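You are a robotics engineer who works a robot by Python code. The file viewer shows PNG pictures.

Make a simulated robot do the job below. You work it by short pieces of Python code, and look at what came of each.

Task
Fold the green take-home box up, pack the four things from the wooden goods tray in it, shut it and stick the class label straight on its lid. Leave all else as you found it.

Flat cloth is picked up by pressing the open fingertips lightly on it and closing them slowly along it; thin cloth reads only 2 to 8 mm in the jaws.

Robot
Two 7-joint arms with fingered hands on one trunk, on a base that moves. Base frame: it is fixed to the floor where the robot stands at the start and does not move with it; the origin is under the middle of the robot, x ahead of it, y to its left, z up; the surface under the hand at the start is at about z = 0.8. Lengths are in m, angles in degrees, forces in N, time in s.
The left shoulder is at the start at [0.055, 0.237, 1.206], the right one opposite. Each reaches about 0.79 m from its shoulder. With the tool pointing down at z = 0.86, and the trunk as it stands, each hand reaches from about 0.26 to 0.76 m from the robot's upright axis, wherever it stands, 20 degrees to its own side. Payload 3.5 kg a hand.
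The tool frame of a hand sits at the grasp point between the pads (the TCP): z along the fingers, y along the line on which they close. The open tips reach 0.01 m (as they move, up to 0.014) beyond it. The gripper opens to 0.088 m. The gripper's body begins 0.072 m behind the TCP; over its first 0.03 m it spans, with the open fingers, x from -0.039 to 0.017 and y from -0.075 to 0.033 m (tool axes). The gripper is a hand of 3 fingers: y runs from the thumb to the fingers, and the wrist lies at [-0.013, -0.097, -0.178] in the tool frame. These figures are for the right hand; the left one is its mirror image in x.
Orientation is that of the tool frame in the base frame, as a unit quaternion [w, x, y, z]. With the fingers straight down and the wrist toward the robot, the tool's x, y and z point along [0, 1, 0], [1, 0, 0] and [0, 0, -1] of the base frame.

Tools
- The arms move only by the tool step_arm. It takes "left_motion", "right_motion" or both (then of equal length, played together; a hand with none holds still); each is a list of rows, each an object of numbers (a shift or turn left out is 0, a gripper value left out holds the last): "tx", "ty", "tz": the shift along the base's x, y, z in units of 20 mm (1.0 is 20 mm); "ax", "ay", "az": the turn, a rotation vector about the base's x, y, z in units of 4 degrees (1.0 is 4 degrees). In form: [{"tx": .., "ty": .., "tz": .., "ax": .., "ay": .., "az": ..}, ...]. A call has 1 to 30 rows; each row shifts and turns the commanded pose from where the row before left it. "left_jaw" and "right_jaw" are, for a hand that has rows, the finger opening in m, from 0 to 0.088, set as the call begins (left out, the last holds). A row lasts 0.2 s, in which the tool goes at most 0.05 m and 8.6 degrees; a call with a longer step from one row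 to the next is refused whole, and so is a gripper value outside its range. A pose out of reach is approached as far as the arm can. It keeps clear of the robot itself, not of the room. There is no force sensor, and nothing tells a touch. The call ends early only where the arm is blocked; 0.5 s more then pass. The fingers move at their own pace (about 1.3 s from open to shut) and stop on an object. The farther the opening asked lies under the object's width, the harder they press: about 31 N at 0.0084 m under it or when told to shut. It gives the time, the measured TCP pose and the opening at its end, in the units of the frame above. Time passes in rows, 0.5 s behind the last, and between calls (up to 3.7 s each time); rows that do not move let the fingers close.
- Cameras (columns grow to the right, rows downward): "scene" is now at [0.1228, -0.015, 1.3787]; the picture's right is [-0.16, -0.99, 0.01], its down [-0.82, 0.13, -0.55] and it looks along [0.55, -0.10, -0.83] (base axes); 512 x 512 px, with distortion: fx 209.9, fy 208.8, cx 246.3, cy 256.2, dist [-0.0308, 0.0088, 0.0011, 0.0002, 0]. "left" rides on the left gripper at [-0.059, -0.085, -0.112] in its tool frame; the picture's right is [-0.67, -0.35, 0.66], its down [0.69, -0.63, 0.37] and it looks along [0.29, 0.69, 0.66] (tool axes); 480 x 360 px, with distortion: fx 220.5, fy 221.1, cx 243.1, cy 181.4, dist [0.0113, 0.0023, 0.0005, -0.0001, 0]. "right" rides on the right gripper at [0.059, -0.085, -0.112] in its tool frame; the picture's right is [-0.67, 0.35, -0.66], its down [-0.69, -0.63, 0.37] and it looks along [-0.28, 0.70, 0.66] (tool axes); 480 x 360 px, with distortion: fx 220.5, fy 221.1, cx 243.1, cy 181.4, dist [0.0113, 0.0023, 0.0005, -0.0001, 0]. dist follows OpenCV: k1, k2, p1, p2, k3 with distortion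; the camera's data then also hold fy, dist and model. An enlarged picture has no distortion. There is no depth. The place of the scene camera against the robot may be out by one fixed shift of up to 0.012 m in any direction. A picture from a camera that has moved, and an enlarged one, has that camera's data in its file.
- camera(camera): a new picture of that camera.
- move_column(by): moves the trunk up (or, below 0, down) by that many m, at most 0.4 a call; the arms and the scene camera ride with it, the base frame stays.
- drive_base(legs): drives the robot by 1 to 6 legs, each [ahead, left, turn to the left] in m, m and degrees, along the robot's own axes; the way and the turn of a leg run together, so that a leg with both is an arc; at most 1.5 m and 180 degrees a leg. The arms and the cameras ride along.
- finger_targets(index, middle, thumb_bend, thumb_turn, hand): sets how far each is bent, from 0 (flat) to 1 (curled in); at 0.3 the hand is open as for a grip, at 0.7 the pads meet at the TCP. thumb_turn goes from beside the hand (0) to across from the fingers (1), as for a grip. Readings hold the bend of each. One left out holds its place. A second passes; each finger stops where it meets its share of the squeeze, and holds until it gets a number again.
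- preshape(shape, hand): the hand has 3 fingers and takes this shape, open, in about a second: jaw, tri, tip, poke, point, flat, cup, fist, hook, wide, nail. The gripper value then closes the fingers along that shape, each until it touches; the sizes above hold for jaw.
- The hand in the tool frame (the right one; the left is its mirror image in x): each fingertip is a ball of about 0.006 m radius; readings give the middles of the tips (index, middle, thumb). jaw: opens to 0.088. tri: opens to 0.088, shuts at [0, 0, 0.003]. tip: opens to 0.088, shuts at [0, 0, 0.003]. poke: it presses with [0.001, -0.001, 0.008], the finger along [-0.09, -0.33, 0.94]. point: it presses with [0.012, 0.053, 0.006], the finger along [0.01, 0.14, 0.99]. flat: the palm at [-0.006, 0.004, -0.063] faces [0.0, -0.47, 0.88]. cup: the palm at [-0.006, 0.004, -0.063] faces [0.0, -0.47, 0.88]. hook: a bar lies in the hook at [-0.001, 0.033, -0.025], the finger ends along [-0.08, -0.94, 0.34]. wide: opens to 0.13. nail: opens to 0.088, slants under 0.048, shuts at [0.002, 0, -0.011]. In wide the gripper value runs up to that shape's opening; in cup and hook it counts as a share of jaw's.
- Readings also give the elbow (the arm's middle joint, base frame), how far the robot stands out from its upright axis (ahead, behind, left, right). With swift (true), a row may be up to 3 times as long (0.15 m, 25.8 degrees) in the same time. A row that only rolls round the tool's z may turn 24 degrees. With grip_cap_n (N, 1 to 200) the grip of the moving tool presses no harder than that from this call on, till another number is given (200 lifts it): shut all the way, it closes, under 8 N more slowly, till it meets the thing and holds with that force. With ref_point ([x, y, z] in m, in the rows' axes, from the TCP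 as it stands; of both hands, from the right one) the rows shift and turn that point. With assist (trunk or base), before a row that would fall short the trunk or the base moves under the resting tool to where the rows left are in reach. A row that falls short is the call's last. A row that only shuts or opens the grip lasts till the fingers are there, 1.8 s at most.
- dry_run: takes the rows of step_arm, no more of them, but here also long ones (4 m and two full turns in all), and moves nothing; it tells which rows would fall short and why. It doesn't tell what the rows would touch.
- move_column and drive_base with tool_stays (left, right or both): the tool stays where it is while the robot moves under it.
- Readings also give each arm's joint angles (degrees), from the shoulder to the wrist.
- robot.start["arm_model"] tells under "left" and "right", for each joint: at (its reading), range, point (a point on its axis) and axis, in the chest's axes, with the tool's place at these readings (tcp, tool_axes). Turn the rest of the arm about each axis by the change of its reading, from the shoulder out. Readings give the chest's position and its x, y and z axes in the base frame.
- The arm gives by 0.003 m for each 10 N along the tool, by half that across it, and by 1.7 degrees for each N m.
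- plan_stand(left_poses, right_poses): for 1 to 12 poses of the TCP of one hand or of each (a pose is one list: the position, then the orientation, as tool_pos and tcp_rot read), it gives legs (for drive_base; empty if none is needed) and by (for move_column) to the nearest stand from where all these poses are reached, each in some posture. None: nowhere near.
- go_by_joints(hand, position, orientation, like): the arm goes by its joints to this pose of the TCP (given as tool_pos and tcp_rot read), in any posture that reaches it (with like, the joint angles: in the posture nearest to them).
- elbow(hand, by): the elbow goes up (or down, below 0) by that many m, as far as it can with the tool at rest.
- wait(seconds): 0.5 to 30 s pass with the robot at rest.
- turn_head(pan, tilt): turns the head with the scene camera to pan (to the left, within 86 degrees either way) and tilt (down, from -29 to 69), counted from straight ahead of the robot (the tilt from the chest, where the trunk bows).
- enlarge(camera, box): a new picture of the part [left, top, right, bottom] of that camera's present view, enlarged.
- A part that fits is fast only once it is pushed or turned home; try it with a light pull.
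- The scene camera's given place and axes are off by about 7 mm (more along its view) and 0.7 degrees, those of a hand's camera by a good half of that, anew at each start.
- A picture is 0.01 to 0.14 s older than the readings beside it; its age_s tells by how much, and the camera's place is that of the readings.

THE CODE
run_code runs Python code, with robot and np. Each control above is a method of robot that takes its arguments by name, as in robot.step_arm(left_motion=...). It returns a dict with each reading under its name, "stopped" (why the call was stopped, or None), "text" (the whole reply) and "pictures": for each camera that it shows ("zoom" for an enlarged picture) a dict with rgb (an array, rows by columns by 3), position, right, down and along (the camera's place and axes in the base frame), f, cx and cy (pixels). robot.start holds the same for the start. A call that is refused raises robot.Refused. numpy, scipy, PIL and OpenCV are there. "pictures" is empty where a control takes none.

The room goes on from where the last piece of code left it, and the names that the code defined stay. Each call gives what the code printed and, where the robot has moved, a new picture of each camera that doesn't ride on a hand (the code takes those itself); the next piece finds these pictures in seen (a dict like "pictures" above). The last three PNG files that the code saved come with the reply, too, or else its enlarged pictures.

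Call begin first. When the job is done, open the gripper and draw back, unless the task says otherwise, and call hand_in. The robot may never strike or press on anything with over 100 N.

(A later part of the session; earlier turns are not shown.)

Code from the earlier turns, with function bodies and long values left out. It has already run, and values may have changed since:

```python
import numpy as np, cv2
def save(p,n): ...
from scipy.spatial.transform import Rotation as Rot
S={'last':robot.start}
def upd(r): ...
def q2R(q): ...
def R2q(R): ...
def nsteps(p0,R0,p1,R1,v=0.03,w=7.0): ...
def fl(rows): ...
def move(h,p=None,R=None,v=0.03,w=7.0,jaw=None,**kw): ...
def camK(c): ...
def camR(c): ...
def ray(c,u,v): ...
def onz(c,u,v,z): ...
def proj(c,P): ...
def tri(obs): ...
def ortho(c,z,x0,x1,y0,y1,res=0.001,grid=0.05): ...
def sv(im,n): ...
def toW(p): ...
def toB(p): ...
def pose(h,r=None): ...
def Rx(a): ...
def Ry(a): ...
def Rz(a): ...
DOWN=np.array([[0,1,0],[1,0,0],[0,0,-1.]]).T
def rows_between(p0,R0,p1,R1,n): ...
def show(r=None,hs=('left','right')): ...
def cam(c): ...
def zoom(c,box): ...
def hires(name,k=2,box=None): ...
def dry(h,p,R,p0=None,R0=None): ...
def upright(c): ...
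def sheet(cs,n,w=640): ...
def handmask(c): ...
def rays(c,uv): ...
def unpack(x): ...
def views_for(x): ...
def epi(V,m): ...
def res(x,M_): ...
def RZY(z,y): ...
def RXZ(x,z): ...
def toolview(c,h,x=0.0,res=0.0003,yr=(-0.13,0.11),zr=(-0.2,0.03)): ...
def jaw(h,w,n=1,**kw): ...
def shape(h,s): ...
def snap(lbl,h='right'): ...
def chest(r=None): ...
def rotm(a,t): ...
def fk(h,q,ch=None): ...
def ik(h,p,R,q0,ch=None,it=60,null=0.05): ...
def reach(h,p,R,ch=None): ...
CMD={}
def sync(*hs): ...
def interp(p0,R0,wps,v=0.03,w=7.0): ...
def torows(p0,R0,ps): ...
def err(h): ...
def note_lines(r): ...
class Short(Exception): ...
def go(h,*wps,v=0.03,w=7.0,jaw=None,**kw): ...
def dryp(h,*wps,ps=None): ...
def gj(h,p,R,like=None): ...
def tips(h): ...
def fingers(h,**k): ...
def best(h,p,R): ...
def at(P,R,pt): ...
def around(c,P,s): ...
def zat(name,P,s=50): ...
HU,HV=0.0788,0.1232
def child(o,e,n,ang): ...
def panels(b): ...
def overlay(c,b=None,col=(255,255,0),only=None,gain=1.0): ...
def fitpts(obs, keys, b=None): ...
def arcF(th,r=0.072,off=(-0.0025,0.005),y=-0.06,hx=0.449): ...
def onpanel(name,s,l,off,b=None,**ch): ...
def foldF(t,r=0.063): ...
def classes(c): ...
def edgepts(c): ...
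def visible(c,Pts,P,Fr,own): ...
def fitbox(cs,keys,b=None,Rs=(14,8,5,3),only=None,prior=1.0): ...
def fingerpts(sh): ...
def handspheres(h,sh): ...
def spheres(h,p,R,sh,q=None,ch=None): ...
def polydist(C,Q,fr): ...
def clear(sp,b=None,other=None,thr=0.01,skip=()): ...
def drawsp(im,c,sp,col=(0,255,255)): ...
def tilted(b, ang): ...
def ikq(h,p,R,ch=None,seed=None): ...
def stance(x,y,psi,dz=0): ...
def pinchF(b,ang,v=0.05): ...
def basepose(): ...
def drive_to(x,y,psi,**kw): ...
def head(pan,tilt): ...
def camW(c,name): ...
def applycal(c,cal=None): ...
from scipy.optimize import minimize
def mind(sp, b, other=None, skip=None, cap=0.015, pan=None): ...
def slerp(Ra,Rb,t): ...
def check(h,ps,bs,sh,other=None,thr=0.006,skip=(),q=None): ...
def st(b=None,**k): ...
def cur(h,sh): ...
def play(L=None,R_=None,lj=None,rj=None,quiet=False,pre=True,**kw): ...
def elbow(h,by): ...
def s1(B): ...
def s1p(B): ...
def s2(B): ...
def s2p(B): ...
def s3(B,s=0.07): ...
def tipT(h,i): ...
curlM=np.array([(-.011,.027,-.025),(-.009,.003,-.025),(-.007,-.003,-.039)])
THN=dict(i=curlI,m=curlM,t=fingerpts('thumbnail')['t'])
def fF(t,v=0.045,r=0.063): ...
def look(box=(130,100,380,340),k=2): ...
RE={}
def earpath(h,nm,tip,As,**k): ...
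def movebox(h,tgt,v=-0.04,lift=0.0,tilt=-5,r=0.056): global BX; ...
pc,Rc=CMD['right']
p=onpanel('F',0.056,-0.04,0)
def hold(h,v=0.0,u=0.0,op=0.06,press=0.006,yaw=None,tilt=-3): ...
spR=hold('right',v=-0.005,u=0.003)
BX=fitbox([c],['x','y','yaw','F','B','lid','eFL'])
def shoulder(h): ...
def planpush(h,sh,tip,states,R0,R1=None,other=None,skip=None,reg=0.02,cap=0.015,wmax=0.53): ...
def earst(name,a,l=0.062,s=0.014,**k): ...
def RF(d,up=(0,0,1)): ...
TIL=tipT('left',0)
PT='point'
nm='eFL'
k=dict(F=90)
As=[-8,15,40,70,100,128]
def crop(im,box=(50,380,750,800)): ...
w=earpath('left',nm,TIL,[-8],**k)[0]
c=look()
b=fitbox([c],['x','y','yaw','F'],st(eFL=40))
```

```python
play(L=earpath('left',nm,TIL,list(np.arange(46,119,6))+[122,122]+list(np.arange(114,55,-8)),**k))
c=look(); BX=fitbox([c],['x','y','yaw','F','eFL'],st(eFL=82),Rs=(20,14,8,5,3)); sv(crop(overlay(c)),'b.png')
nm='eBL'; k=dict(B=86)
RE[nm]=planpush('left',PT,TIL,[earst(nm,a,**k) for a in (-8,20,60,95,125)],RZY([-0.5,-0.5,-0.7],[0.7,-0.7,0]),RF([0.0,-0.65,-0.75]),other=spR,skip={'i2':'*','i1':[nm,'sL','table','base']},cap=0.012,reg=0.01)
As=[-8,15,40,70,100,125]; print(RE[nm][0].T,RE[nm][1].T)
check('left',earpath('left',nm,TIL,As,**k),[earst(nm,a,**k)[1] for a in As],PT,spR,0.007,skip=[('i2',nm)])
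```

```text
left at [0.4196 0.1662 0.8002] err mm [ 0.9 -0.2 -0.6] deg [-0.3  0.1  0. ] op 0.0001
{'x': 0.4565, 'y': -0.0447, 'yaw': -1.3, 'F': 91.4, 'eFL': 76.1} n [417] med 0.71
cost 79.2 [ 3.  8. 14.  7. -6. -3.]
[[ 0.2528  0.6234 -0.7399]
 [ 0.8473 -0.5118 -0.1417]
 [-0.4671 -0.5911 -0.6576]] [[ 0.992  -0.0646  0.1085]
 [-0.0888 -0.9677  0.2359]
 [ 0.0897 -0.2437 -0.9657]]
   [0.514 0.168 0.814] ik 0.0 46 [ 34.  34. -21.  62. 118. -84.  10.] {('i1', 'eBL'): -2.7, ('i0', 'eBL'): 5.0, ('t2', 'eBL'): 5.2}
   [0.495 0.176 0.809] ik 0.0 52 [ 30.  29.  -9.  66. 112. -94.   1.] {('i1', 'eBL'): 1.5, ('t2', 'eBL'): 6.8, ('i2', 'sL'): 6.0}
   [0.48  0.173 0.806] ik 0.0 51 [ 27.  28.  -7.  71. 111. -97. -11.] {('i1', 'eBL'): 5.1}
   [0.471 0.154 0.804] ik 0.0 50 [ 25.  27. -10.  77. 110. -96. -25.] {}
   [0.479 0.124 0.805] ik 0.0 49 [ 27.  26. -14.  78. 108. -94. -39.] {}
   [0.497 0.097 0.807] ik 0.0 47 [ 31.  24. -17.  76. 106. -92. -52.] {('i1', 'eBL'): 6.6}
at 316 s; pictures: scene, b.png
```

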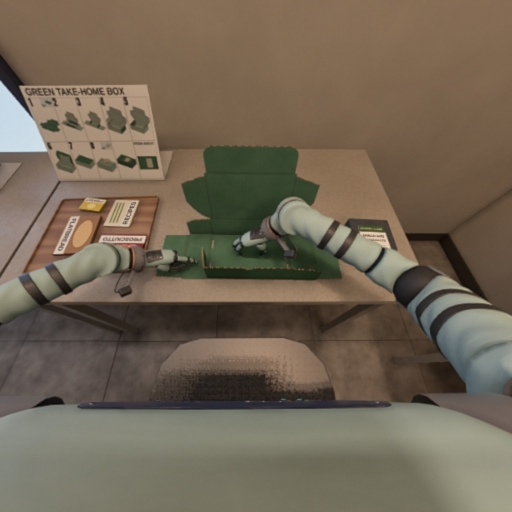

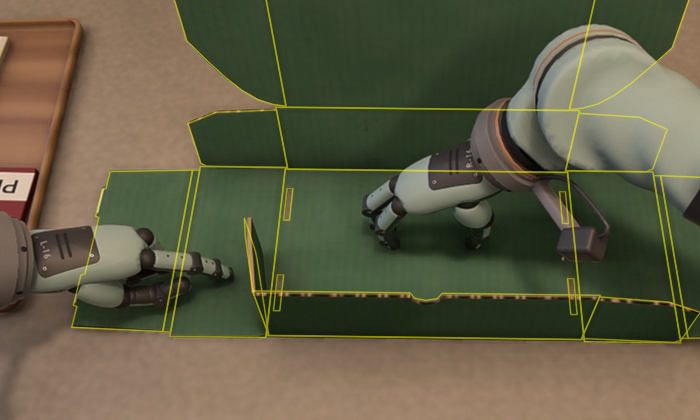

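```python
nm='eFL'; k=dict(F=90)
play(L=earpath('left',nm,TIL,list(np.arange(66,127,8))+[128,131,131]+list(np.arange(123,55,-8)),**k))
pc,Rc=CMD['left']; go('left',(pc+[0.0,0.06,0.08],Rc))
c=look(); BX=fitbox([c],['x','y','yaw','F','eFL'],st(eFL=86),Rs=(8,5,3)); sv(crop(overlay(c)),'b.png')
shape('left','poke'); jaw('left',0.088); print(S['last']['left_fingertips']); TIL=tipT('left',0); PT='poke'
nm='eBL'; k=dict(B=85)
RE[nm]=planpush('left',PT,TIL,[earst(nm,a,s=0.017,**k) for a in (-8,20,60,95,128)],RZY([-0.5,-0.6,-0.6],[0.8,-0.55,0]),RZY([0.0,-0.65,-0.75],[0.1,-0.75,0.65]),other=spR,skip={'i2':'*','i1':[nm,'sL','table','base']},cap=0.012,reg=0.01)
As=[-8,15,40,70,100,128]; print(RE[nm][0].T,RE[nm][1].T); k['s']=0.017
check('left',earpath('left',nm,TIL,As,**k),[earst(nm,a,**k)[1] for a in As],PT,spR,0.007,skip=[('i2',nm)])
```

```text
left at [0.4191 0.1648 0.8005] err mm [-0.9 -0.9 -0.3] deg [ 0.1  0.  -0.1] op 0.0001
left at [0.4203 0.2245 0.8813] err mm [ 0.3 -1.2  0.5] deg [ 0.1  0.  -0.1] op 0.0001
{'x': 0.4564, 'y': -0.0446, 'yaw': -1.3, 'F': 91.3, 'eFL': 83.8} n [416] med 0.67
[[-0.0013, 0.0018, 0.0019], [0.0066, -0.0034, -0.0392], [-0.0052, -0.0028, -0.0347]]
cost 842.7 [14. -9. 23.  3.  0.  1.]
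[[ 0.1933  0.7828 -0.5914]
 [ 0.9697 -0.2444 -0.0065]
 [-0.1496 -0.5722 -0.8063]] [[ 0.9927  0.1032 -0.062 ]
 [ 0.1195 -0.7837  0.6096]
 [ 0.0143 -0.6126 -0.7903]]
   [0.555 0.137 0.818] ik 0.0 64 [ 41.  48. -52.  79. 100. -35.  21.] {('m1', 'eBL'): 6.6}
   [0.531 0.139 0.82 ] ik 0.0 62 [ 29.  43. -34.  82. 102. -45.   2.] {}
   [0.506 0.13  0.822] ik 0.0 57 [ 21.  34. -20.  84. 105. -57. -14.] {('i1', 'eBL'): 5.7, ('t1', 'eBL'): 2.2, ('t2', 'eBL'): -3.9}
   [0.484 0.107 0.824] ik 0.0 48 [ 18.  25. -11.  84. 108. -71. -29.] {('i1', 'eBL'): -2.5, ('i0', 'eBL'): 4.8, ('t2', 'eBL'): 0.6, ('t1', 'eBL'): 3.8}
   [0.478 0.075 0.824] ik 0.0 41 [ 20.  18.  -7.  80. 112. -83. -43.] {('i1', 'eBL'): -6.8, ('i0', 'eBL'): 2.5, ('t2', 'eBL'): 2.8, ('m1', 'eBL'): 0.2, ('m0', 'eBL'): -3.9}
   [0.487 0.046 0.823] ik 0.0 36 [ 26.  13.  -5.  70. 116. -92. -55.] {('i1', 'eBL'): -5.1, ('i0', 'eBL'): 5.4, ('m1', 'eBL'): -6.5, ('m0', 'eBL'): -7.7}
at 324 s; pictures: scene, b.png
```

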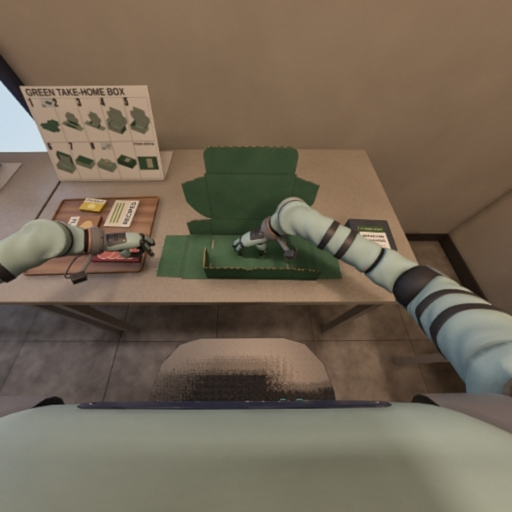

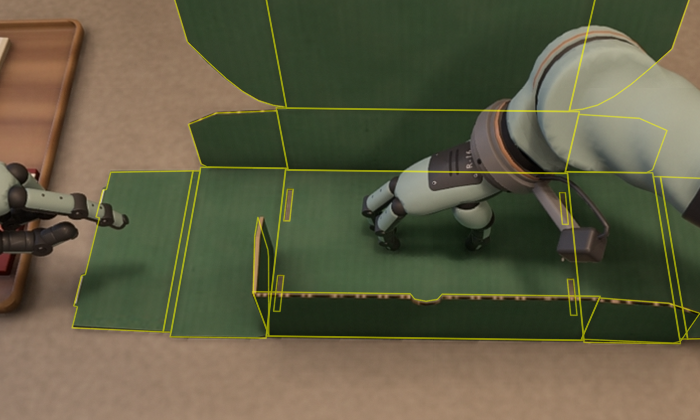

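```python
POKE=dict(i=np.array([(.006,.016,-.030),(.003,.007,-.010),(.0013,.0018,.0019)]),m=curlM,t=np.array([(.018,-.030,-.045),(.012,-.010,-.030),(.005,-.003,-.035)]))
_fp=fingerpts
def fingerpts(sh):
    if isinstance(sh,str) and sh=='poke2': return POKE
    if isinstance(sh,str) and sh=='thn': return THN
    return _fp(sh)
PT='poke2'; nm='eBL'; k=dict(B=85,s=0.017)
RE[nm]=planpush('left',PT,TIL,[earst(nm,a,**k) for a in (-8,20,60,95,128)],RZY([-0.4,-0.65,-0.65],[0.9,-0.4,0]),RZY([0.25,-0.8,-0.55],[0.6,-0.3,0.7]),other=spR,skip={'i2':'*','i1':[nm,'sL','table','base']},cap=0.012,reg=0.01)
As=[-8,15,40,70,100,128]; print(RE[nm][0].T,RE[nm][1].T)
check('left',earpath('left',nm,TIL,As,**k),[earst(nm,a,**k)[1] for a in As],PT,spR,0.007,skip=[('i2',nm)])
im=look((130,160,300,330))['rgb'].copy(); c=look((130,160,300,330)); sv(drawsp(c['rgb'].copy(),c,spheres('left',*pose('left'),PT)),'a.png')
```

```text
cost 805.4 [ -5. -10.  38.   5.  -0.   1.]
[[-0.0127  0.6071 -0.7945]
 [ 0.9779  0.1733  0.1168]
 [ 0.2086 -0.7755 -0.5959]] [[ 0.7395  0.5647 -0.3665]
 [ 0.6198 -0.3587  0.698 ]
 [ 0.2627 -0.7433 -0.6152]]
   [0.554 0.137 0.817] ik 0.0 50 [ 48.  55. -81.  87. 114.  19.   9.] {('i1', 'eBL'): -0.5, ('i0', 'eBL'): 5.9, ('m1', 'eBL'): 5.8, ('t1', 'eBL'): 6.4}
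   [0.53  0.139 0.819] ik 0.0 54 [ 37.  56. -70.  90.  97.  16.  12.] {('i1', 'eBL'): 2.6, ('t1', 'eBL'): 4.4, ('t2', 'eBL'): 6.3}
   [0.505 0.13  0.821] ik 0.0 51 [ 30.  55. -63.  93.  76.  16.  19.] {('i1', 'eBL'): 4.8, ('t1', 'eBL'): 6.7}
   [0.483 0.106 0.823] ik 0.0 50 [ 29.  54. -63.  94.  61.  20.  19.] {('i1', 'eBL'): 5.9}
   [0.476 0.075 0.823] ik 0.0 52 [ 30.  50. -65.  92.  49.  24.  18.] {('t1', 'eFL'): -0.8, ('t2', 'eFL'): 2.7, ('i1', 'eBL'): 5.8}
   [0.485 0.046 0.823] ik 0.0 57 [ 35.  46. -69.  87.  37.  28.  20.] {('t1', 'eFL'): -3.1, ('t0', 'eFL'): -11.8, ('i1', 'eBL'): 5.3, ('m0', 'eBL'): 3.6}
at 324 s; pictures: a.png
```

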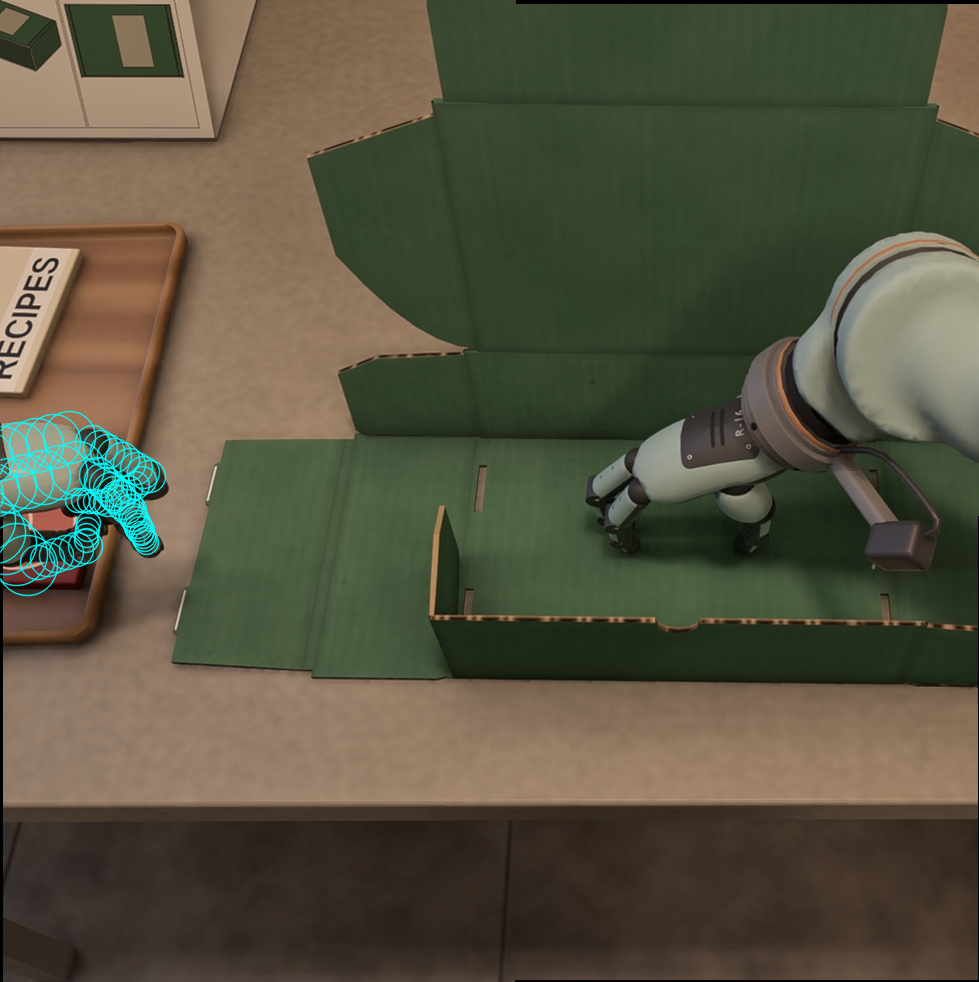

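```python
shape('left','point'); jaw('left',0.088); upd(robot.wait(seconds=0.5)); TIL=tipT('left',0); PT='point'; print(S['last']['left_fingertips'])
k=dict(B=85,s=0.016,l=0.064)
RE[nm]=planpush('left',PT,TIL,[earst(nm,a,**k) for a in (-6,20,60,95,130)],RZY([-0.6,-0.5,-0.62],[0.7,-0.68,-0.1]),RZY([0.09,-0.24,-0.96],[-0.09,-0.97,0.24]),other=spR,skip={'i2':'*','i1':[nm,'sL','table','base']},cap=0.010,reg=0.01,wmax=0.545)
As=[-8,15,40,70,100,130]
check('left',earpath('left',nm,TIL,As,**k),[earst(nm,a,**k)[1] for a in As],PT,spR,0.006,skip=[('i2',nm)])
w=earpath('left',nm,TIL,[-8],**k)[0]
ap=interp(*CMD['left'],[(w[0]+[0,0.06,0.07],w[1]),(w[0]+[0.004,0.04,0.01],w[1]),w],v=0.025)
q=S['last']['left_joint angles']
for p,R in ap:
    q,e,mg=ik('left',p,R,q,null=0); cl_=clear(spheres('left',p,R,PT,q),BX,thr=0.005)
    if cl_: print(p.round(3),cl_)
print(dryp('left',ps=ap+earpath('left',nm,TIL,As,**k)))
```

```text
[[-0.0125, 0.0528, 0.0007], [0.0083, -0.0066, -0.0479], [-0.0141, 0.0263, -0.023]]
cost 4.1 [ 2. -9.  8.  2.  1.  3.]
   [0.52  0.176 0.809] ik 0.0 46 [ 35.  31. -16.  57. 118. -88.  -3.] {('i1', 'eBL'): -1.4}
   [0.502 0.183 0.807] ik 0.0 51 [ 31.  28.  -6.  63. 112. -97.  -8.] {('i1', 'eBL'): 3.4}
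   [0.485 0.177 0.807] ik 0.0 50 [ 27.  27.  -6.  70. 111. -98. -16.] {}
   [0.474 0.156 0.808] ik 0.0 51 [ 26.  28. -10.  77. 110. -96. -27.] {}
   [0.479 0.125 0.811] ik 0.0 50 [ 27.  27. -15.  80. 107. -93. -37.] {}
   [0.5   0.092 0.813] ik 0.0 48 [ 32.  25. -20.  78. 104. -90. -49.] {('i1', 'eBL'): 5.2}
every row is in reach
at 327 s; pictures: scene
```

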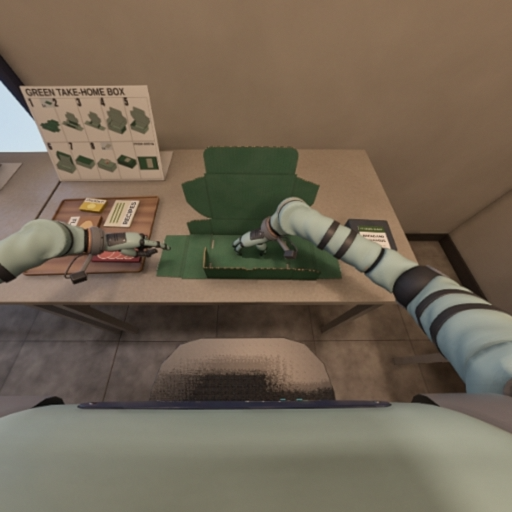

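```python
play(L=ap)
play(L=earpath('left',nm,TIL,np.arange(-2,41,6),**k))
c=look(); b=fitbox([c],['x','y','yaw','B','lid'],st(eBL=40)); sv(crop(overlay(c,b)),'b.png')
```

```text
left at [0.5202 0.1733 0.8073] err mm [ 0.3 -2.5 -1.5] deg [-0.  -0.2 -0. ] op 0.0805
left at [0.4847 0.1766 0.8064] err mm [ 0.1 -0.8 -0.7] deg [-0.2  0.   0.3] op 0.0805
{'x': 0.4565, 'y': -0.0446, 'yaw': -1.2, 'B': 83.5, 'lid': 2.0} n [402] med 0.66
at 332 s; pictures: scene, b.png
```

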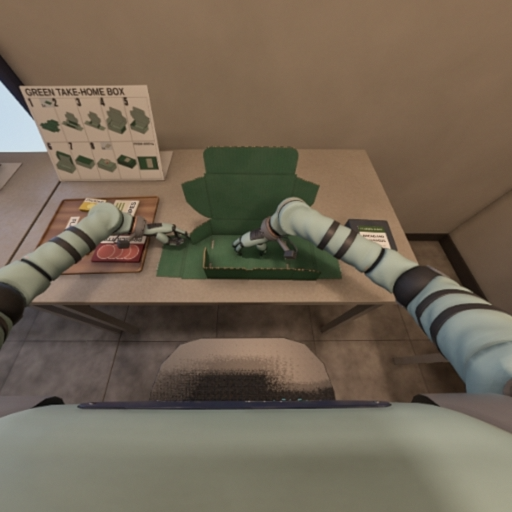

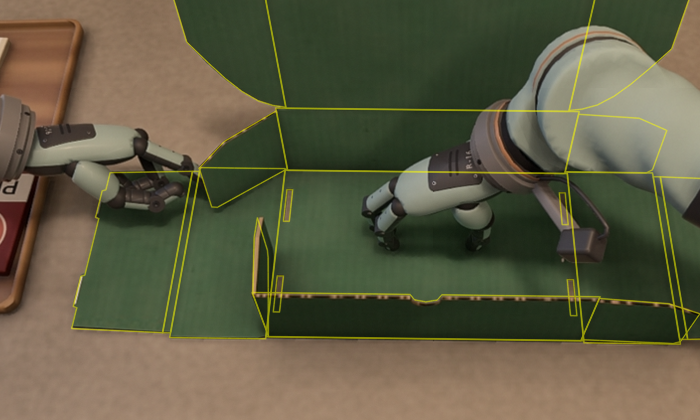

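```python
play(L=earpath('left',nm,TIL,list(np.arange(46,125,6))+[128,128]+list(np.arange(120,55,-8)),**k))
pc,Rc=CMD['left']; go('left',(pc+[-0.01,0.06,0.08],Rc))
c=look(); cl=hires('left',2); BX=fitbox([c,cl],['x','y','yaw','B','lid','F','eBL','eFL'],st(eBL=85),Rs=(10,8,5,3)); sv(crop(overlay(c)),'b.png'); sv(overlay(cl,gain=1.3),'a.png')
```

```text
left at [0.4773 0.1677 0.8055] err mm [ 0.  -0.2 -2.1] deg [-0.2  0.2  0.3] op 0.0805
left at [0.4669 0.2264 0.887 ] err mm [-0.4 -1.4 -0.6] deg [-0.1 -0.1  0.2] op 0.0805
{'x': 0.4566, 'y': -0.0443, 'yaw': -1.3, 'B': 80.4, 'lid': 3.7, 'F': 91.4, 'eBL': 86.0, 'eFL': 84.4} n [423, 230] med 0.74
at 339 s; pictures: scene, b.png, a.png
```

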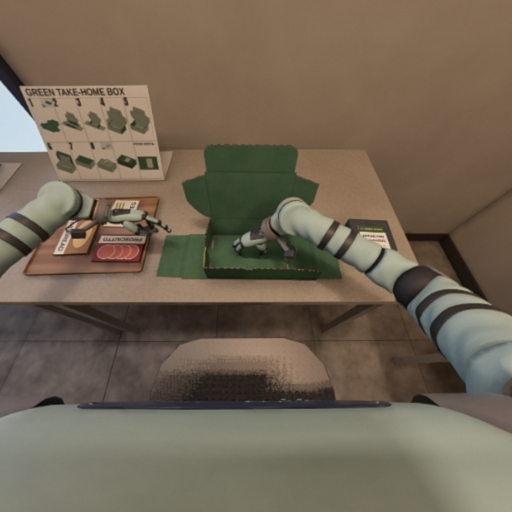

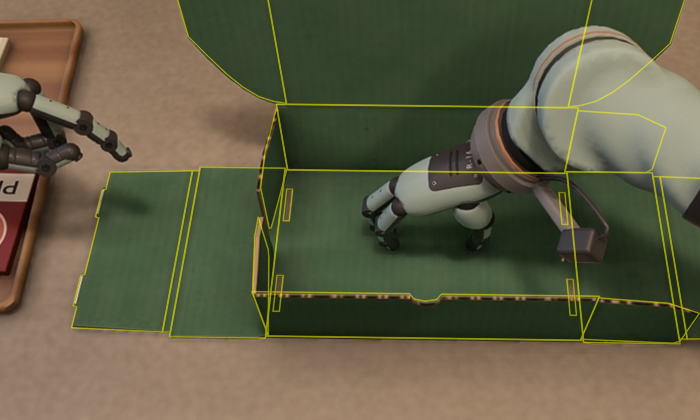

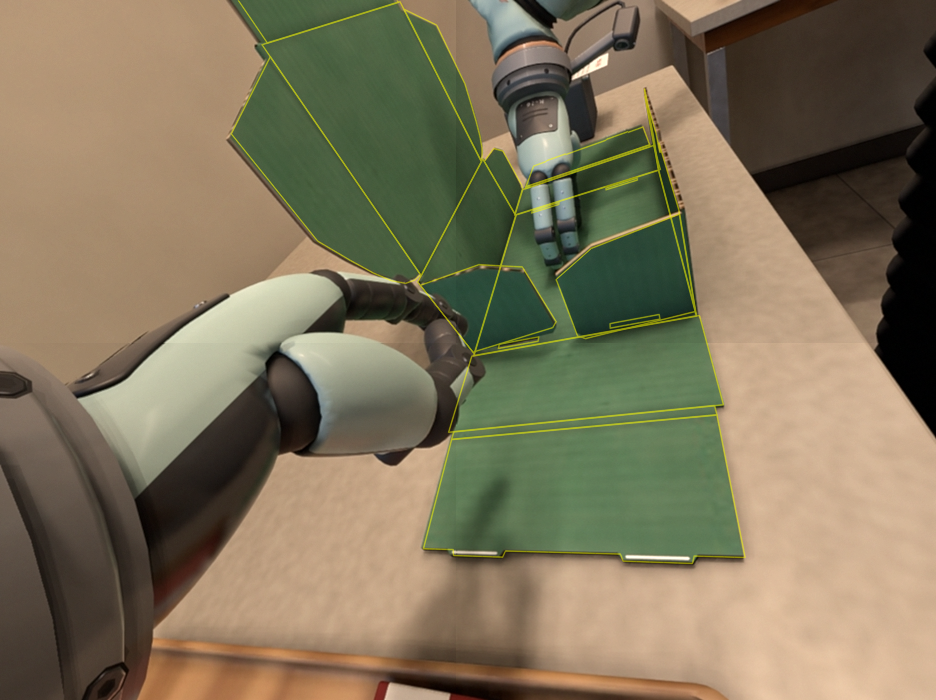

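```python
pc,Rc=CMD['right']; go('right',(pc+[0,0,0.02],Rc),jaw=0.035,quiet=True)
p=onpanel('base',0.0,-0.068,0); p[2]=0.8125
go('right',(p+[0,0,0.012],Rc),quiet=True); go('right',(p-[0,0,0.0065],Rc),v=0.005); spR=cur('right',0.035); print(tips('right'))
shape('left','nail'); jaw('left',0.046); fingers('left',index=0.9); print(S['last']['left_fingertips']); THL=tipT('left',2)
def SW(sd,w,z,u=0.0,b=None):
    # point at inward distance w from the side crease, height z over the crease
    b=b or BX; s_=1 if sd=='L' else -1; return np.array([b['x'],b['y'],b['z']])+Rz(b['yaw'])@[u,s_*(HV-w),z]
def RS(sd,tilt,b=None):
    b=b or BX; s_=1 if sd=='L' else -1; return Rz(b['yaw']-s_*90)@Ry(tilt)@DOWN
def side(sd,a,p,b=None): return st(b,**{'s'+sd:a,'p'+sd:p/2,'i'+sd:p/2})
RNs=RS('L',-21)
w0=at(SW('L',-0.163,0.005),RNs,THL)
ps=[at(SW('L',-0.163,0.06),RNs,THL),w0]+[at(onpanel('iL',0.0715,0,0,side('L',a,5))+[0,0.003,0.005],RNs,THL) for a in (20,50)]+[at(onpanel('iL',0.060,0,-0.0072,side('L',a,p)),RNs,THL) for a,p in ((70,10),(90,20),(90,60),(90,95))]
bs=[BX,BX,side('L',20,5),side('L',50,5)]+[side('L',a,p) for a,p in ((70,10),(90,20),(90,60),(90,95))]
check('left',ps,bs,'thn',spR,0.008,skip=[('t2','iL'),('t2','table')]); print(dryp('left',ps=ps))
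```

```text
right at [ 0.4566 -0.1117  0.8117] err mm [1.5 0.6 5.7] deg [-0.   0.  -0.3] op 0.0355
[[ 0.4537 -0.0893  0.8083]
 [ 0.4672 -0.0902  0.8088]
 [ 0.4554 -0.1364  0.8095]]
[[-0.0042, -0.0088, -0.028], [0.0077, -0.0029, -0.0394], [0.0008, -0.0302, -0.0114]]
   [0.462 0.21  0.862] ik 0.0 32 [  25.   41.  -12.   81.  132. -102.  -50.] {}
   [0.462 0.21  0.807] ik 0.0 38 [  24.   33.   -7.   72.  126. -106.  -56.] {('t0', 'tray'): 5.5, ('t1', 'table'): 0.5}
   [0.461 0.19  0.865] ik 0.0 35 [  25.   37.  -10.   84.  129. -104.  -46.] {}
   [0.46  0.142 0.927] ik 0.0 36 [ 29.  40. -14.  95. 128. -98. -34.] {}
   [0.459 0.091 0.936] ik 0.0 42 [ 32.  37. -19.  98. 122. -92. -30.] {('i2', 'iL'): 6.5}
   [0.458 0.032 0.941] ik 0.0 45 [ 36.  32. -24.  99. 114. -87. -26.] {}
   [ 0.457 -0.005  0.918] ik 0.0 48 [ 37.  27. -28.  96. 108. -82. -28.] {}
   [ 0.456 -0.018  0.882] ik 0.0 47 [ 35.  24. -30.  91. 105. -80. -33.] {('t1', 'iL'): -1.4}
every row is in reach
at 345 s; pictures: scene
```

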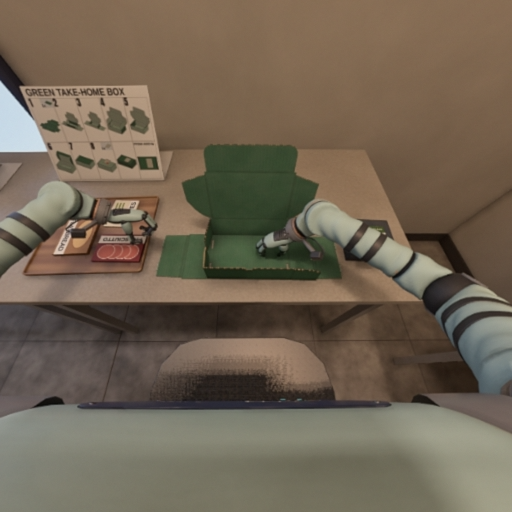

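```python
def wz(sd,P,b=None):
    b=b or BX; s_=1 if sd=='L' else -1; d=Rz(-b['yaw'])@(P-[b['x'],b['y'],b['z']]); return np.array([HV-s_*d[1],d[2],d[0]])
go('left',ps[0]); 
if np.linalg.norm(err('left')[0])>0.002: sync('left')
go('left',at(SW('L',-0.163,0.010),RNs,THL),v=0.02)
for w,z in [(-0.163,0.0065),(-0.163,0.004),(-0.158,0.004),(-0.155,0.004),(-0.152,0.004)]:
    r=go('left',at(SW('L',w,z),RNs,THL),quiet=True,v=0.003); print(w,z,wz('L',tips('left')[2]),(err('left')[0]*1000).round(1),r['left_fingertips'][2])
i1=zat('left',tips('left')[2],60)
for w,z in [(-0.151,0.009),(-0.1505,0.014),(-0.150,0.020)]:
    r=go('left',at(SW('L',w,z),RNs,THL),quiet=True,v=0.003); print(w,z,wz('L',tips('left')[2]),(err('left')[0]*1000).round(1),r['left_fingertips'][2])
sv(sheet([i1,zat('left',tips('left')[2],60)],2,480),'a.png')
```

```text
left at [0.4605 0.209  0.8601] err mm [-1.1 -0.6 -1.6] deg [0.2 0.1 0. ] op 0.0114
left at [0.4626 0.2097 0.8118] err mm [1.  0.1 0.1] deg [-0.2 -0.2 -0.2] op 0.0114
-0.163 0.0065 [-0.1624  0.0064 -0.0003] [-0.4 -0.5 -0.1] [0.0008, -0.0302, -0.0114]
-0.163 0.004 [-0.1622  0.0044  0.0003] [ 0.2 -0.8  0.4] [0.0008, -0.0302, -0.0114]
-0.158 0.004 [-0.1567  0.006   0.0007] [1.1 0.3 1.7] [0.0004, -0.0286, -0.011]
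-0.155 0.004 [-0.1574  0.0045  0.001 ] [1.6 2.1 1.1] [0.0003, -0.0307, -0.0108]
-0.152 0.004 [-0.1554  0.0048 -0.0005] [0.7 3.6 1.1] [-0.0002, -0.0302, -0.0108]
-0.151 0.009 [-0.1548  0.0069 -0.0011] [ 0.1  2.4 -1. ] [-0.0004, -0.0319, -0.0107]
-0.1505 0.014 [-0.155   0.0135 -0.0015] [-0.2  3.1  0.7] [-0.0004, -0.0319, -0.0107]
-0.15 0.02 [-0.1536  0.0189  0.0005] [1.7 2.2 0.1] [-0.0004, -0.0319, -0.0107]
at 354 s; pictures: scene, a.png
```

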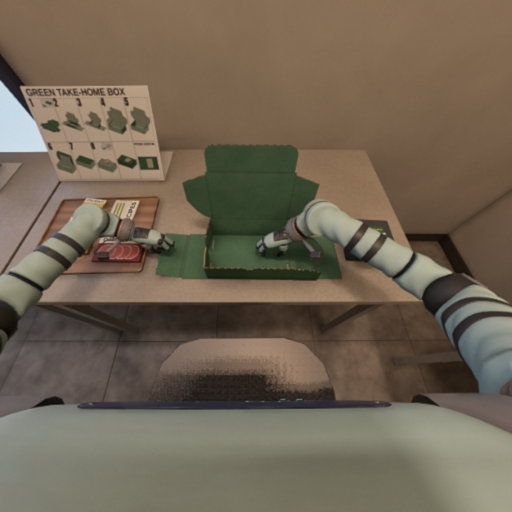

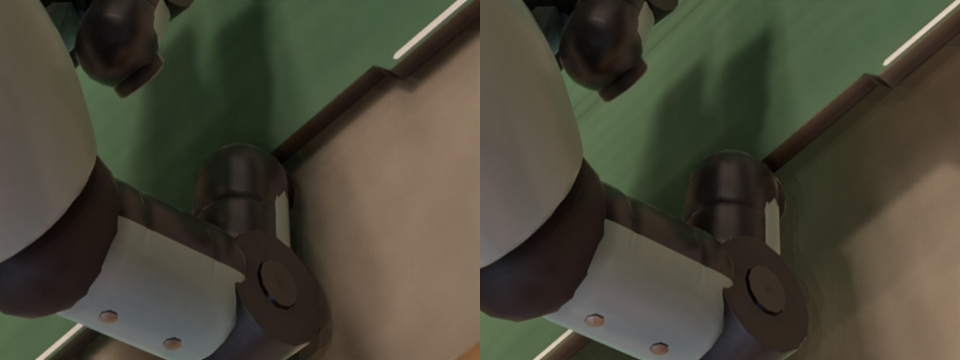

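```python
def edgearc(sd,t):
    r=0.1512-0.0045*(t/55)**1.5; a=np.radians(t); return SW(sd,-r*np.cos(a)-0.0003,r*np.sin(a)+0.004)
play(L=[at(edgearc('L',t),RNs,THL) for t in np.arange(8,33,3)]); print(wz('L',tips('left')[2]),S['last']['left_fingertips'][2])
i1=cam('left')
play(L=[at(edgearc('L',t),RNs,THL) for t in np.arange(35,57,3)]); print(wz('L',tips('left')[2]),S['last']['left_fingertips'][2])
c=look(); cl=hires('left',2); cr=hires('right',2); b=fitbox([c,cl,cr],['x','y','yaw','sL','pL','iL','F','B'],side('L',45,20),Rs=(25,14,8,5,3)); sv(crop(overlay(c,b)),'b.png'); sv(sheet([overlay(cl,b,gain=1.3),overlay(cr,b,gain=1.3)],2),'a.png')
```

```text
left at [0.4606 0.1733 0.8851] err mm [-0.2 -0.2  0.4] deg [-0.  -0.3  0.1] op 0.0123
[-0.1267  0.0831 -0.0013] [-0.0002, -0.0303, -0.0111]
left at [0.4604 0.1283 0.9281] err mm [ 0.7 -0.6  0.9] deg [-0.  -0.3  0.1] op 0.0119
[-0.0817  0.1261 -0.0004] [-0.0002, -0.0303, -0.0111]
{'x': 0.4563, 'y': -0.0438, 'yaw': -1.5, 'sL': 41.2, 'pL': 2.1, 'iL': 33.1, 'F': 90.1, 'B': 79.7} n [394, 234, 70] med 0.89
at 358 s; pictures: scene, b.png, a.png
```

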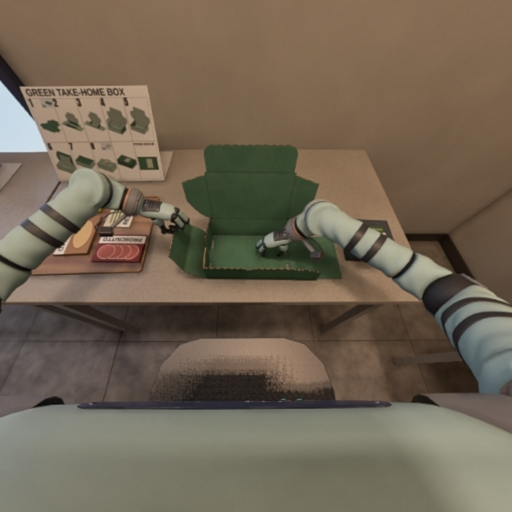

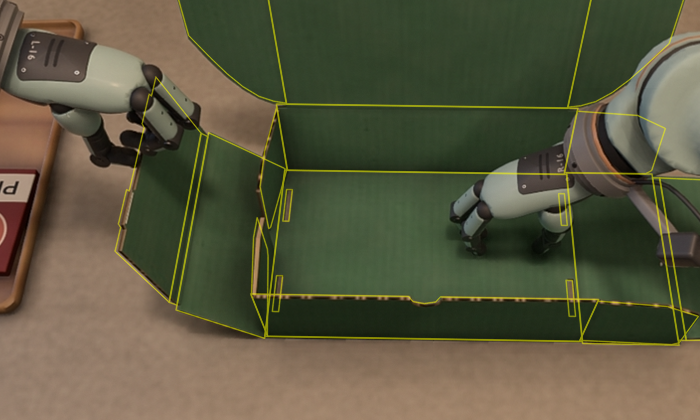

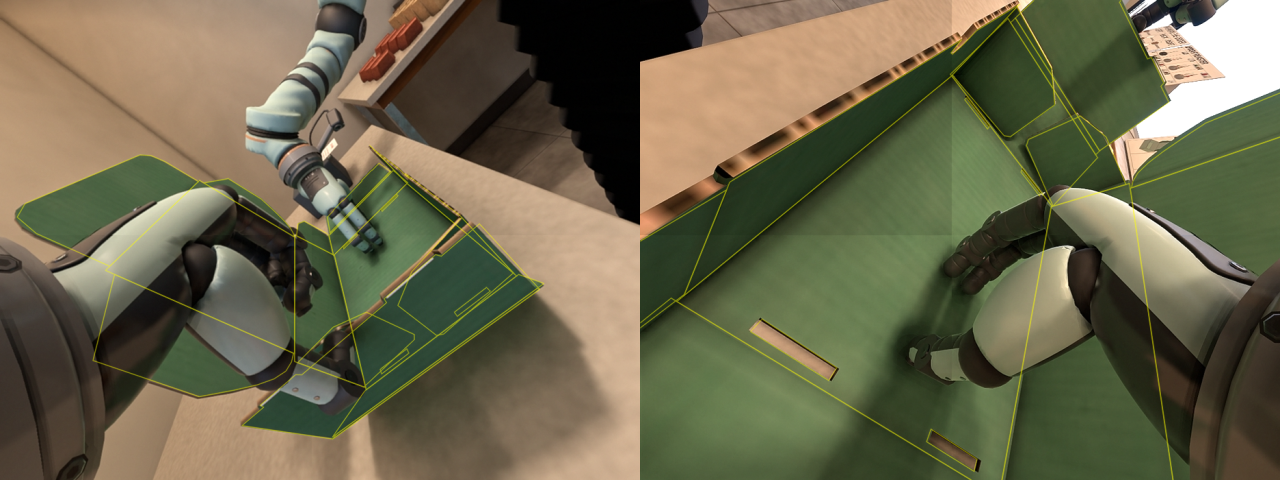

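```python
BX.update(x=b['x'],y=b['y'],yaw=b['yaw'])
play(L=[at(edgearc('L',t)+SW('L',-0.002,0)-SW('L',0,0),RNs,THL) for t in (52,47,42,37)]+[at(SW('L',-0.135,0.098),RNs,THL),at(SW('L',-0.155,0.098),RNs,THL),at(SW('L',-0.165,0.08),RNs,THL)])
c=look(); cl=hires('left',2); BX=fitbox([c,cl],['sL','iL'],side('L',17,10),Rs=(30,20,14,8,5,3)); sv(crop(overlay(c)),'b.png'); sv(overlay(cl,gain=1.3),'a.png')
```

```text
left at [0.4628 0.2116 0.8817] err mm [ 0.7 -0.4  0. ] deg [-0.3 -0.3 -0.2] op 0.0117
{'sL': 14.1, 'iL': 3.1} n [428, 241] med 0.75
at 360 s; pictures: scene, b.png, a.png
```

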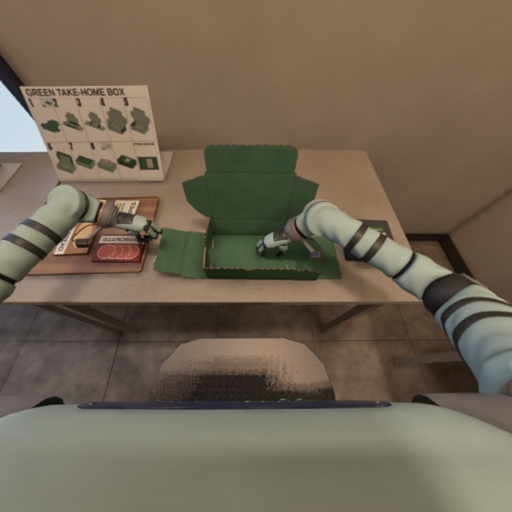

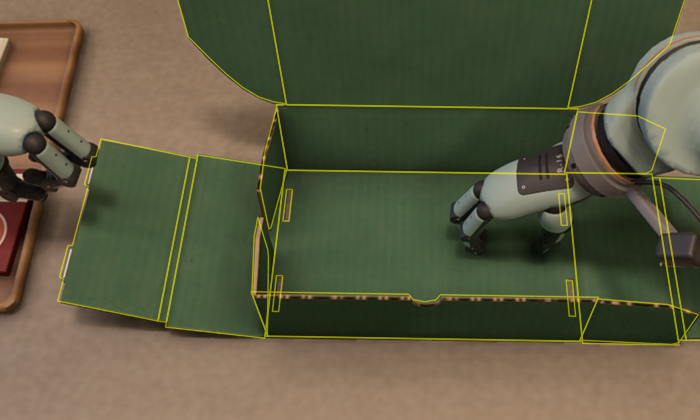

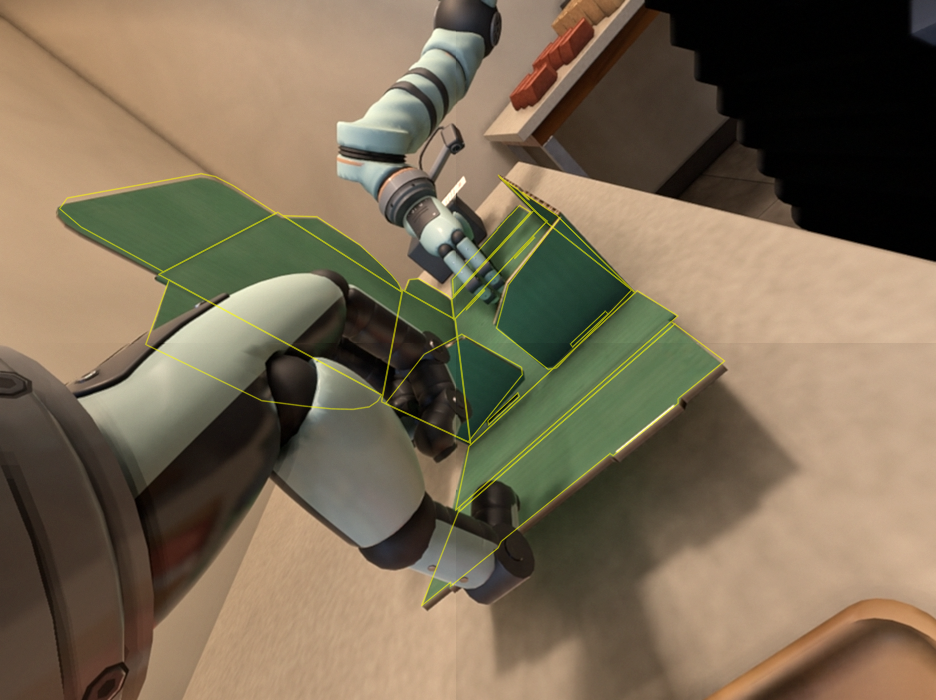

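```python
def thp(sd,a,p,r=0.059,R=None,tip=None): return at(onpanel('i'+sd,r,0,-0.0072,side(sd,a,p)),RNs if R is None else R,THL if tip is None else tip)
go('left',at(SW('L',-0.162,0.030),RNs,THL),thp('L',12,8,0.061),v=0.015)
def lin(pts,n):
    out=[]
    for A,B in zip(pts[:-1],pts[1:]): out+=[tuple(np.array(A,float)+(np.array(B,float)-np.array(A,float))*k/n) for k in range(1,n+1)]
    return out
play(L=[thp('L',a,p) for a,p in lin([(12,8),(41,25),(65,35),(88,45)],6)])
c=look(); cl=hires('left',2); cr=hires('right',2); b=fitbox([c,cl,cr],['x','y','yaw','sL','iL','F','B'],side('L',86,48),Rs=(25,14,8,5,3)); b.update(eFL=89,eBL=89); sv(crop(overlay(c,b)),'b.png'); sv(sheet([overlay(cl,b,gain=1.3),overlay(cr,b,gain=1.3)],2),'a.png')
```

```text
left at [0.4624 0.1866 0.8341] err mm [1.  0.9 1.1] deg [-0.1 -0.2 -0. ] op 0.0117
left at [0.4575 0.0119 0.9301] err mm [ 0.5 -0.7  0.1] deg [-0.1 -0.2 -0. ] op 0.0121
{'x': 0.4563, 'y': -0.0445, 'yaw': -1.2, 'sL': 89.3, 'iL': 19.6, 'F': 90.1, 'B': 80.4} n [439, 80, 69] med 0.71
at 366 s; pictures: scene, b.png, a.png
```

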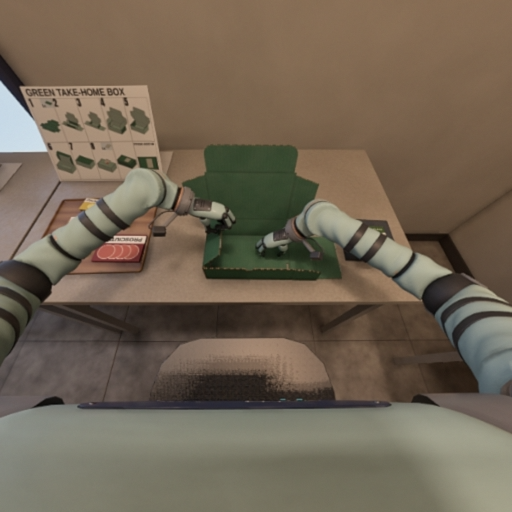

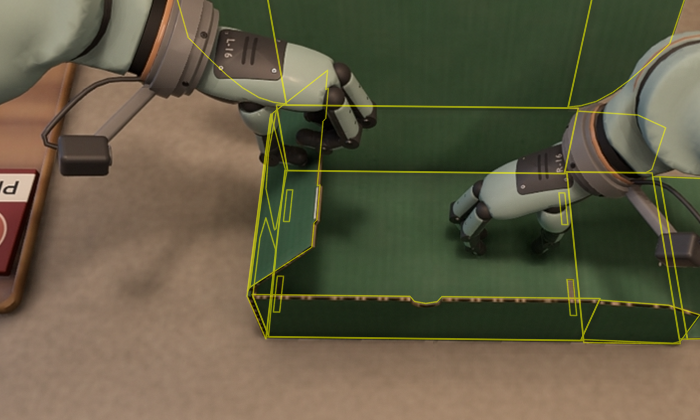

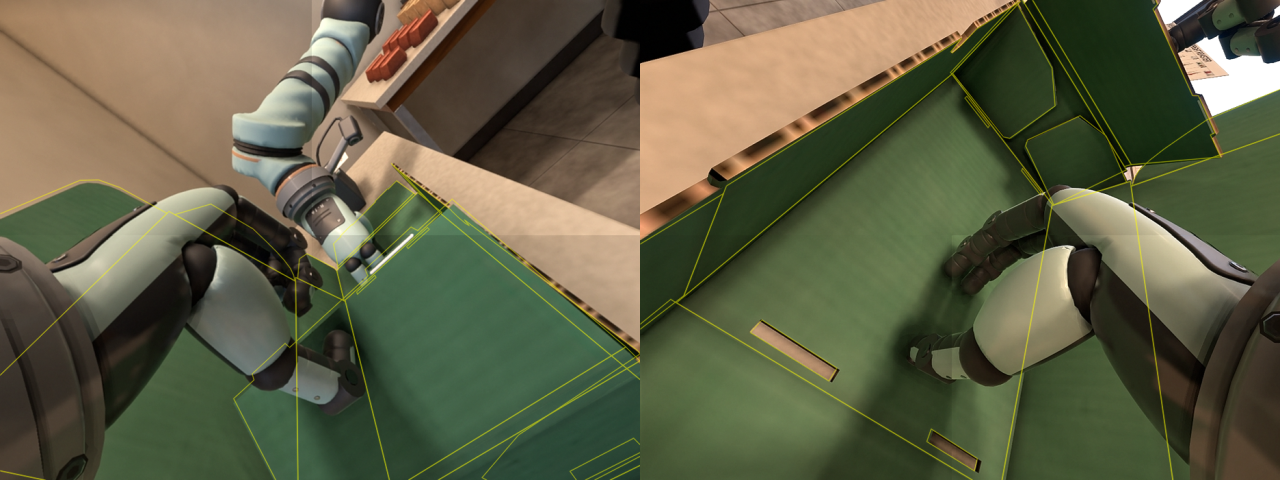

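```python
BX.update(eFL=89,eBL=89,F=90.1,B=80.4)
def thq(p,sd='L',tip=None): return thp(sd,90,p,0.058,RS(sd,np.interp(p,[70,110],[-21,3])),tip)
check('left',[thq(p) for p in (90,110)],[side('L',90,p) for p in (90,110)],'thn',spR,0.008,skip=[('t2','iL')])
play(L=[thq(p) for p in np.arange(50,111,5)])
c=look(); cl=hires('left',2); cr=hires('right',2); b=fitbox([c,cl,cr],['sL','iL','F','B'],side('L',88,108),Rs=(25,14,8,5,3)); sv(crop(overlay(c,b)),'b.png'); sv(sheet([overlay(cl,b,gain=1.3),overlay(cr,b,gain=1.3)],2),'a.png')
```

```text
[ 0.456 -0.015  0.881] ik 0.0 50 [ 47.  34. -48.  94. 103. -71. -23.] {('t1', 'iL'): 4.1}
   [ 0.456 -0.012  0.854] ik 0.0 53 [ 52.  31. -54.  91.  96. -76. -14.] {('t1', 'iL'): 1.5}
left at [ 0.4573 -0.0127  0.8539] err mm [ 1.  -0.4  0.4] deg [-0.1  0.1 -0. ] op 0.0111
{'sL': 90.2, 'iL': 56.9, 'F': 90.2, 'B': 82.8} n [375, 102, 66] med 0.75
at 369 s; pictures: scene, b.png, a.png
```

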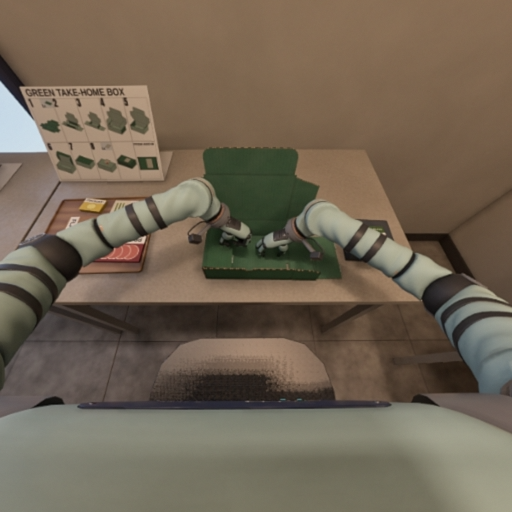

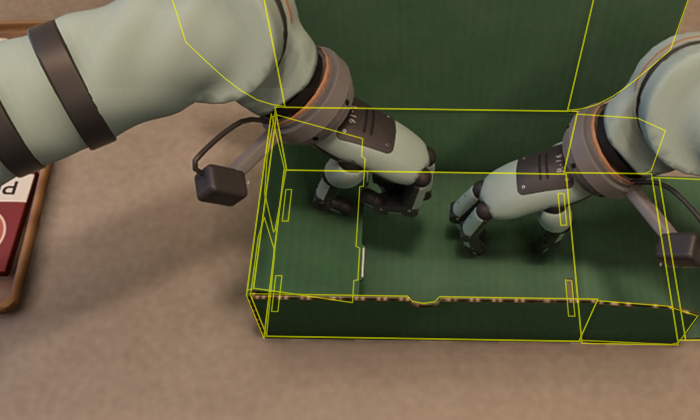

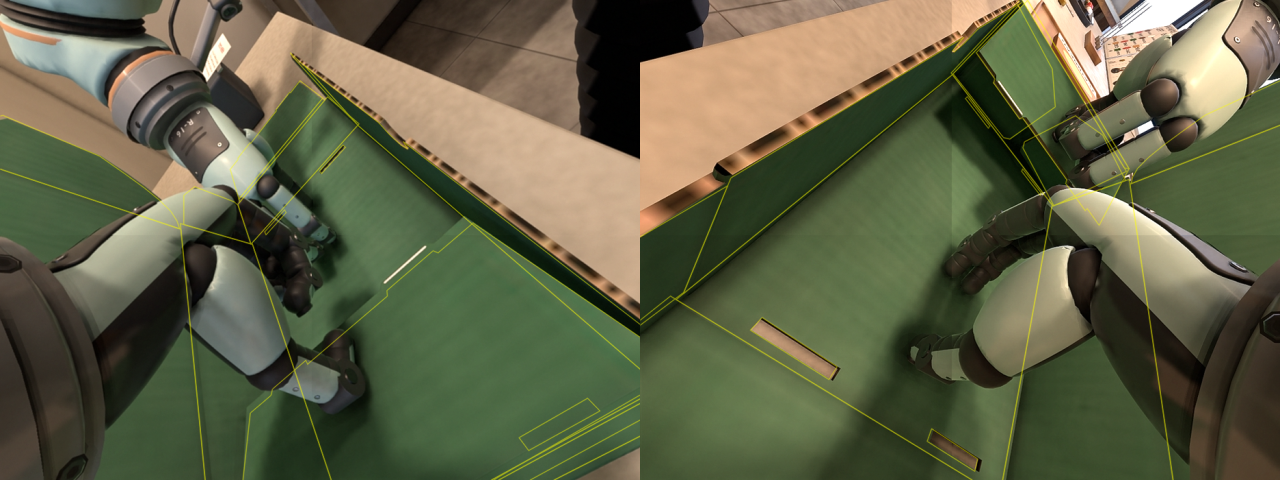

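```python
play(L=[thq(p) for p in (103,95,87,79,71)]+[thp('L',a,p) for a,p in lin([(90,71),(80,60),(55,48),(45,40)],4)])
pc,Rc=CMD['left']; go('left',(pc+[0,0.03,0.02],Rc))
c=look(); cl=hires('left',2); cr=hires('right',2); BX=fitbox([c,cl,cr],['x','y','yaw','sL','iL','F','B'],side('L',56,55),Rs=(30,20,14,8,5,3)); sv(crop(overlay(c)),'b.png'); sv(sheet([overlay(cl,gain=1.3),overlay(cr,gain=1.3)],2),'a.png'); print(BX['pL']+BX['iL'])
```

```text
left at [0.4602 0.1142 0.9182] err mm [ 0.6 -0.4  0.1] deg [-0.  -0.1 -0.2] op 0.0112
left at [0.4602 0.1448 0.9372] err mm [ 0.6  0.1 -0.9] deg [-0.  -0.1 -0.2] op 0.0112
{'x': 0.4561, 'y': -0.0441, 'yaw': -1.3, 'sL': 66.3, 'iL': 13.2, 'F': 89.7, 'B': 82.7} n [502, 163, 62] med 0.78
40.671965362780526
at 374 s; pictures: scene, b.png, a.png
```

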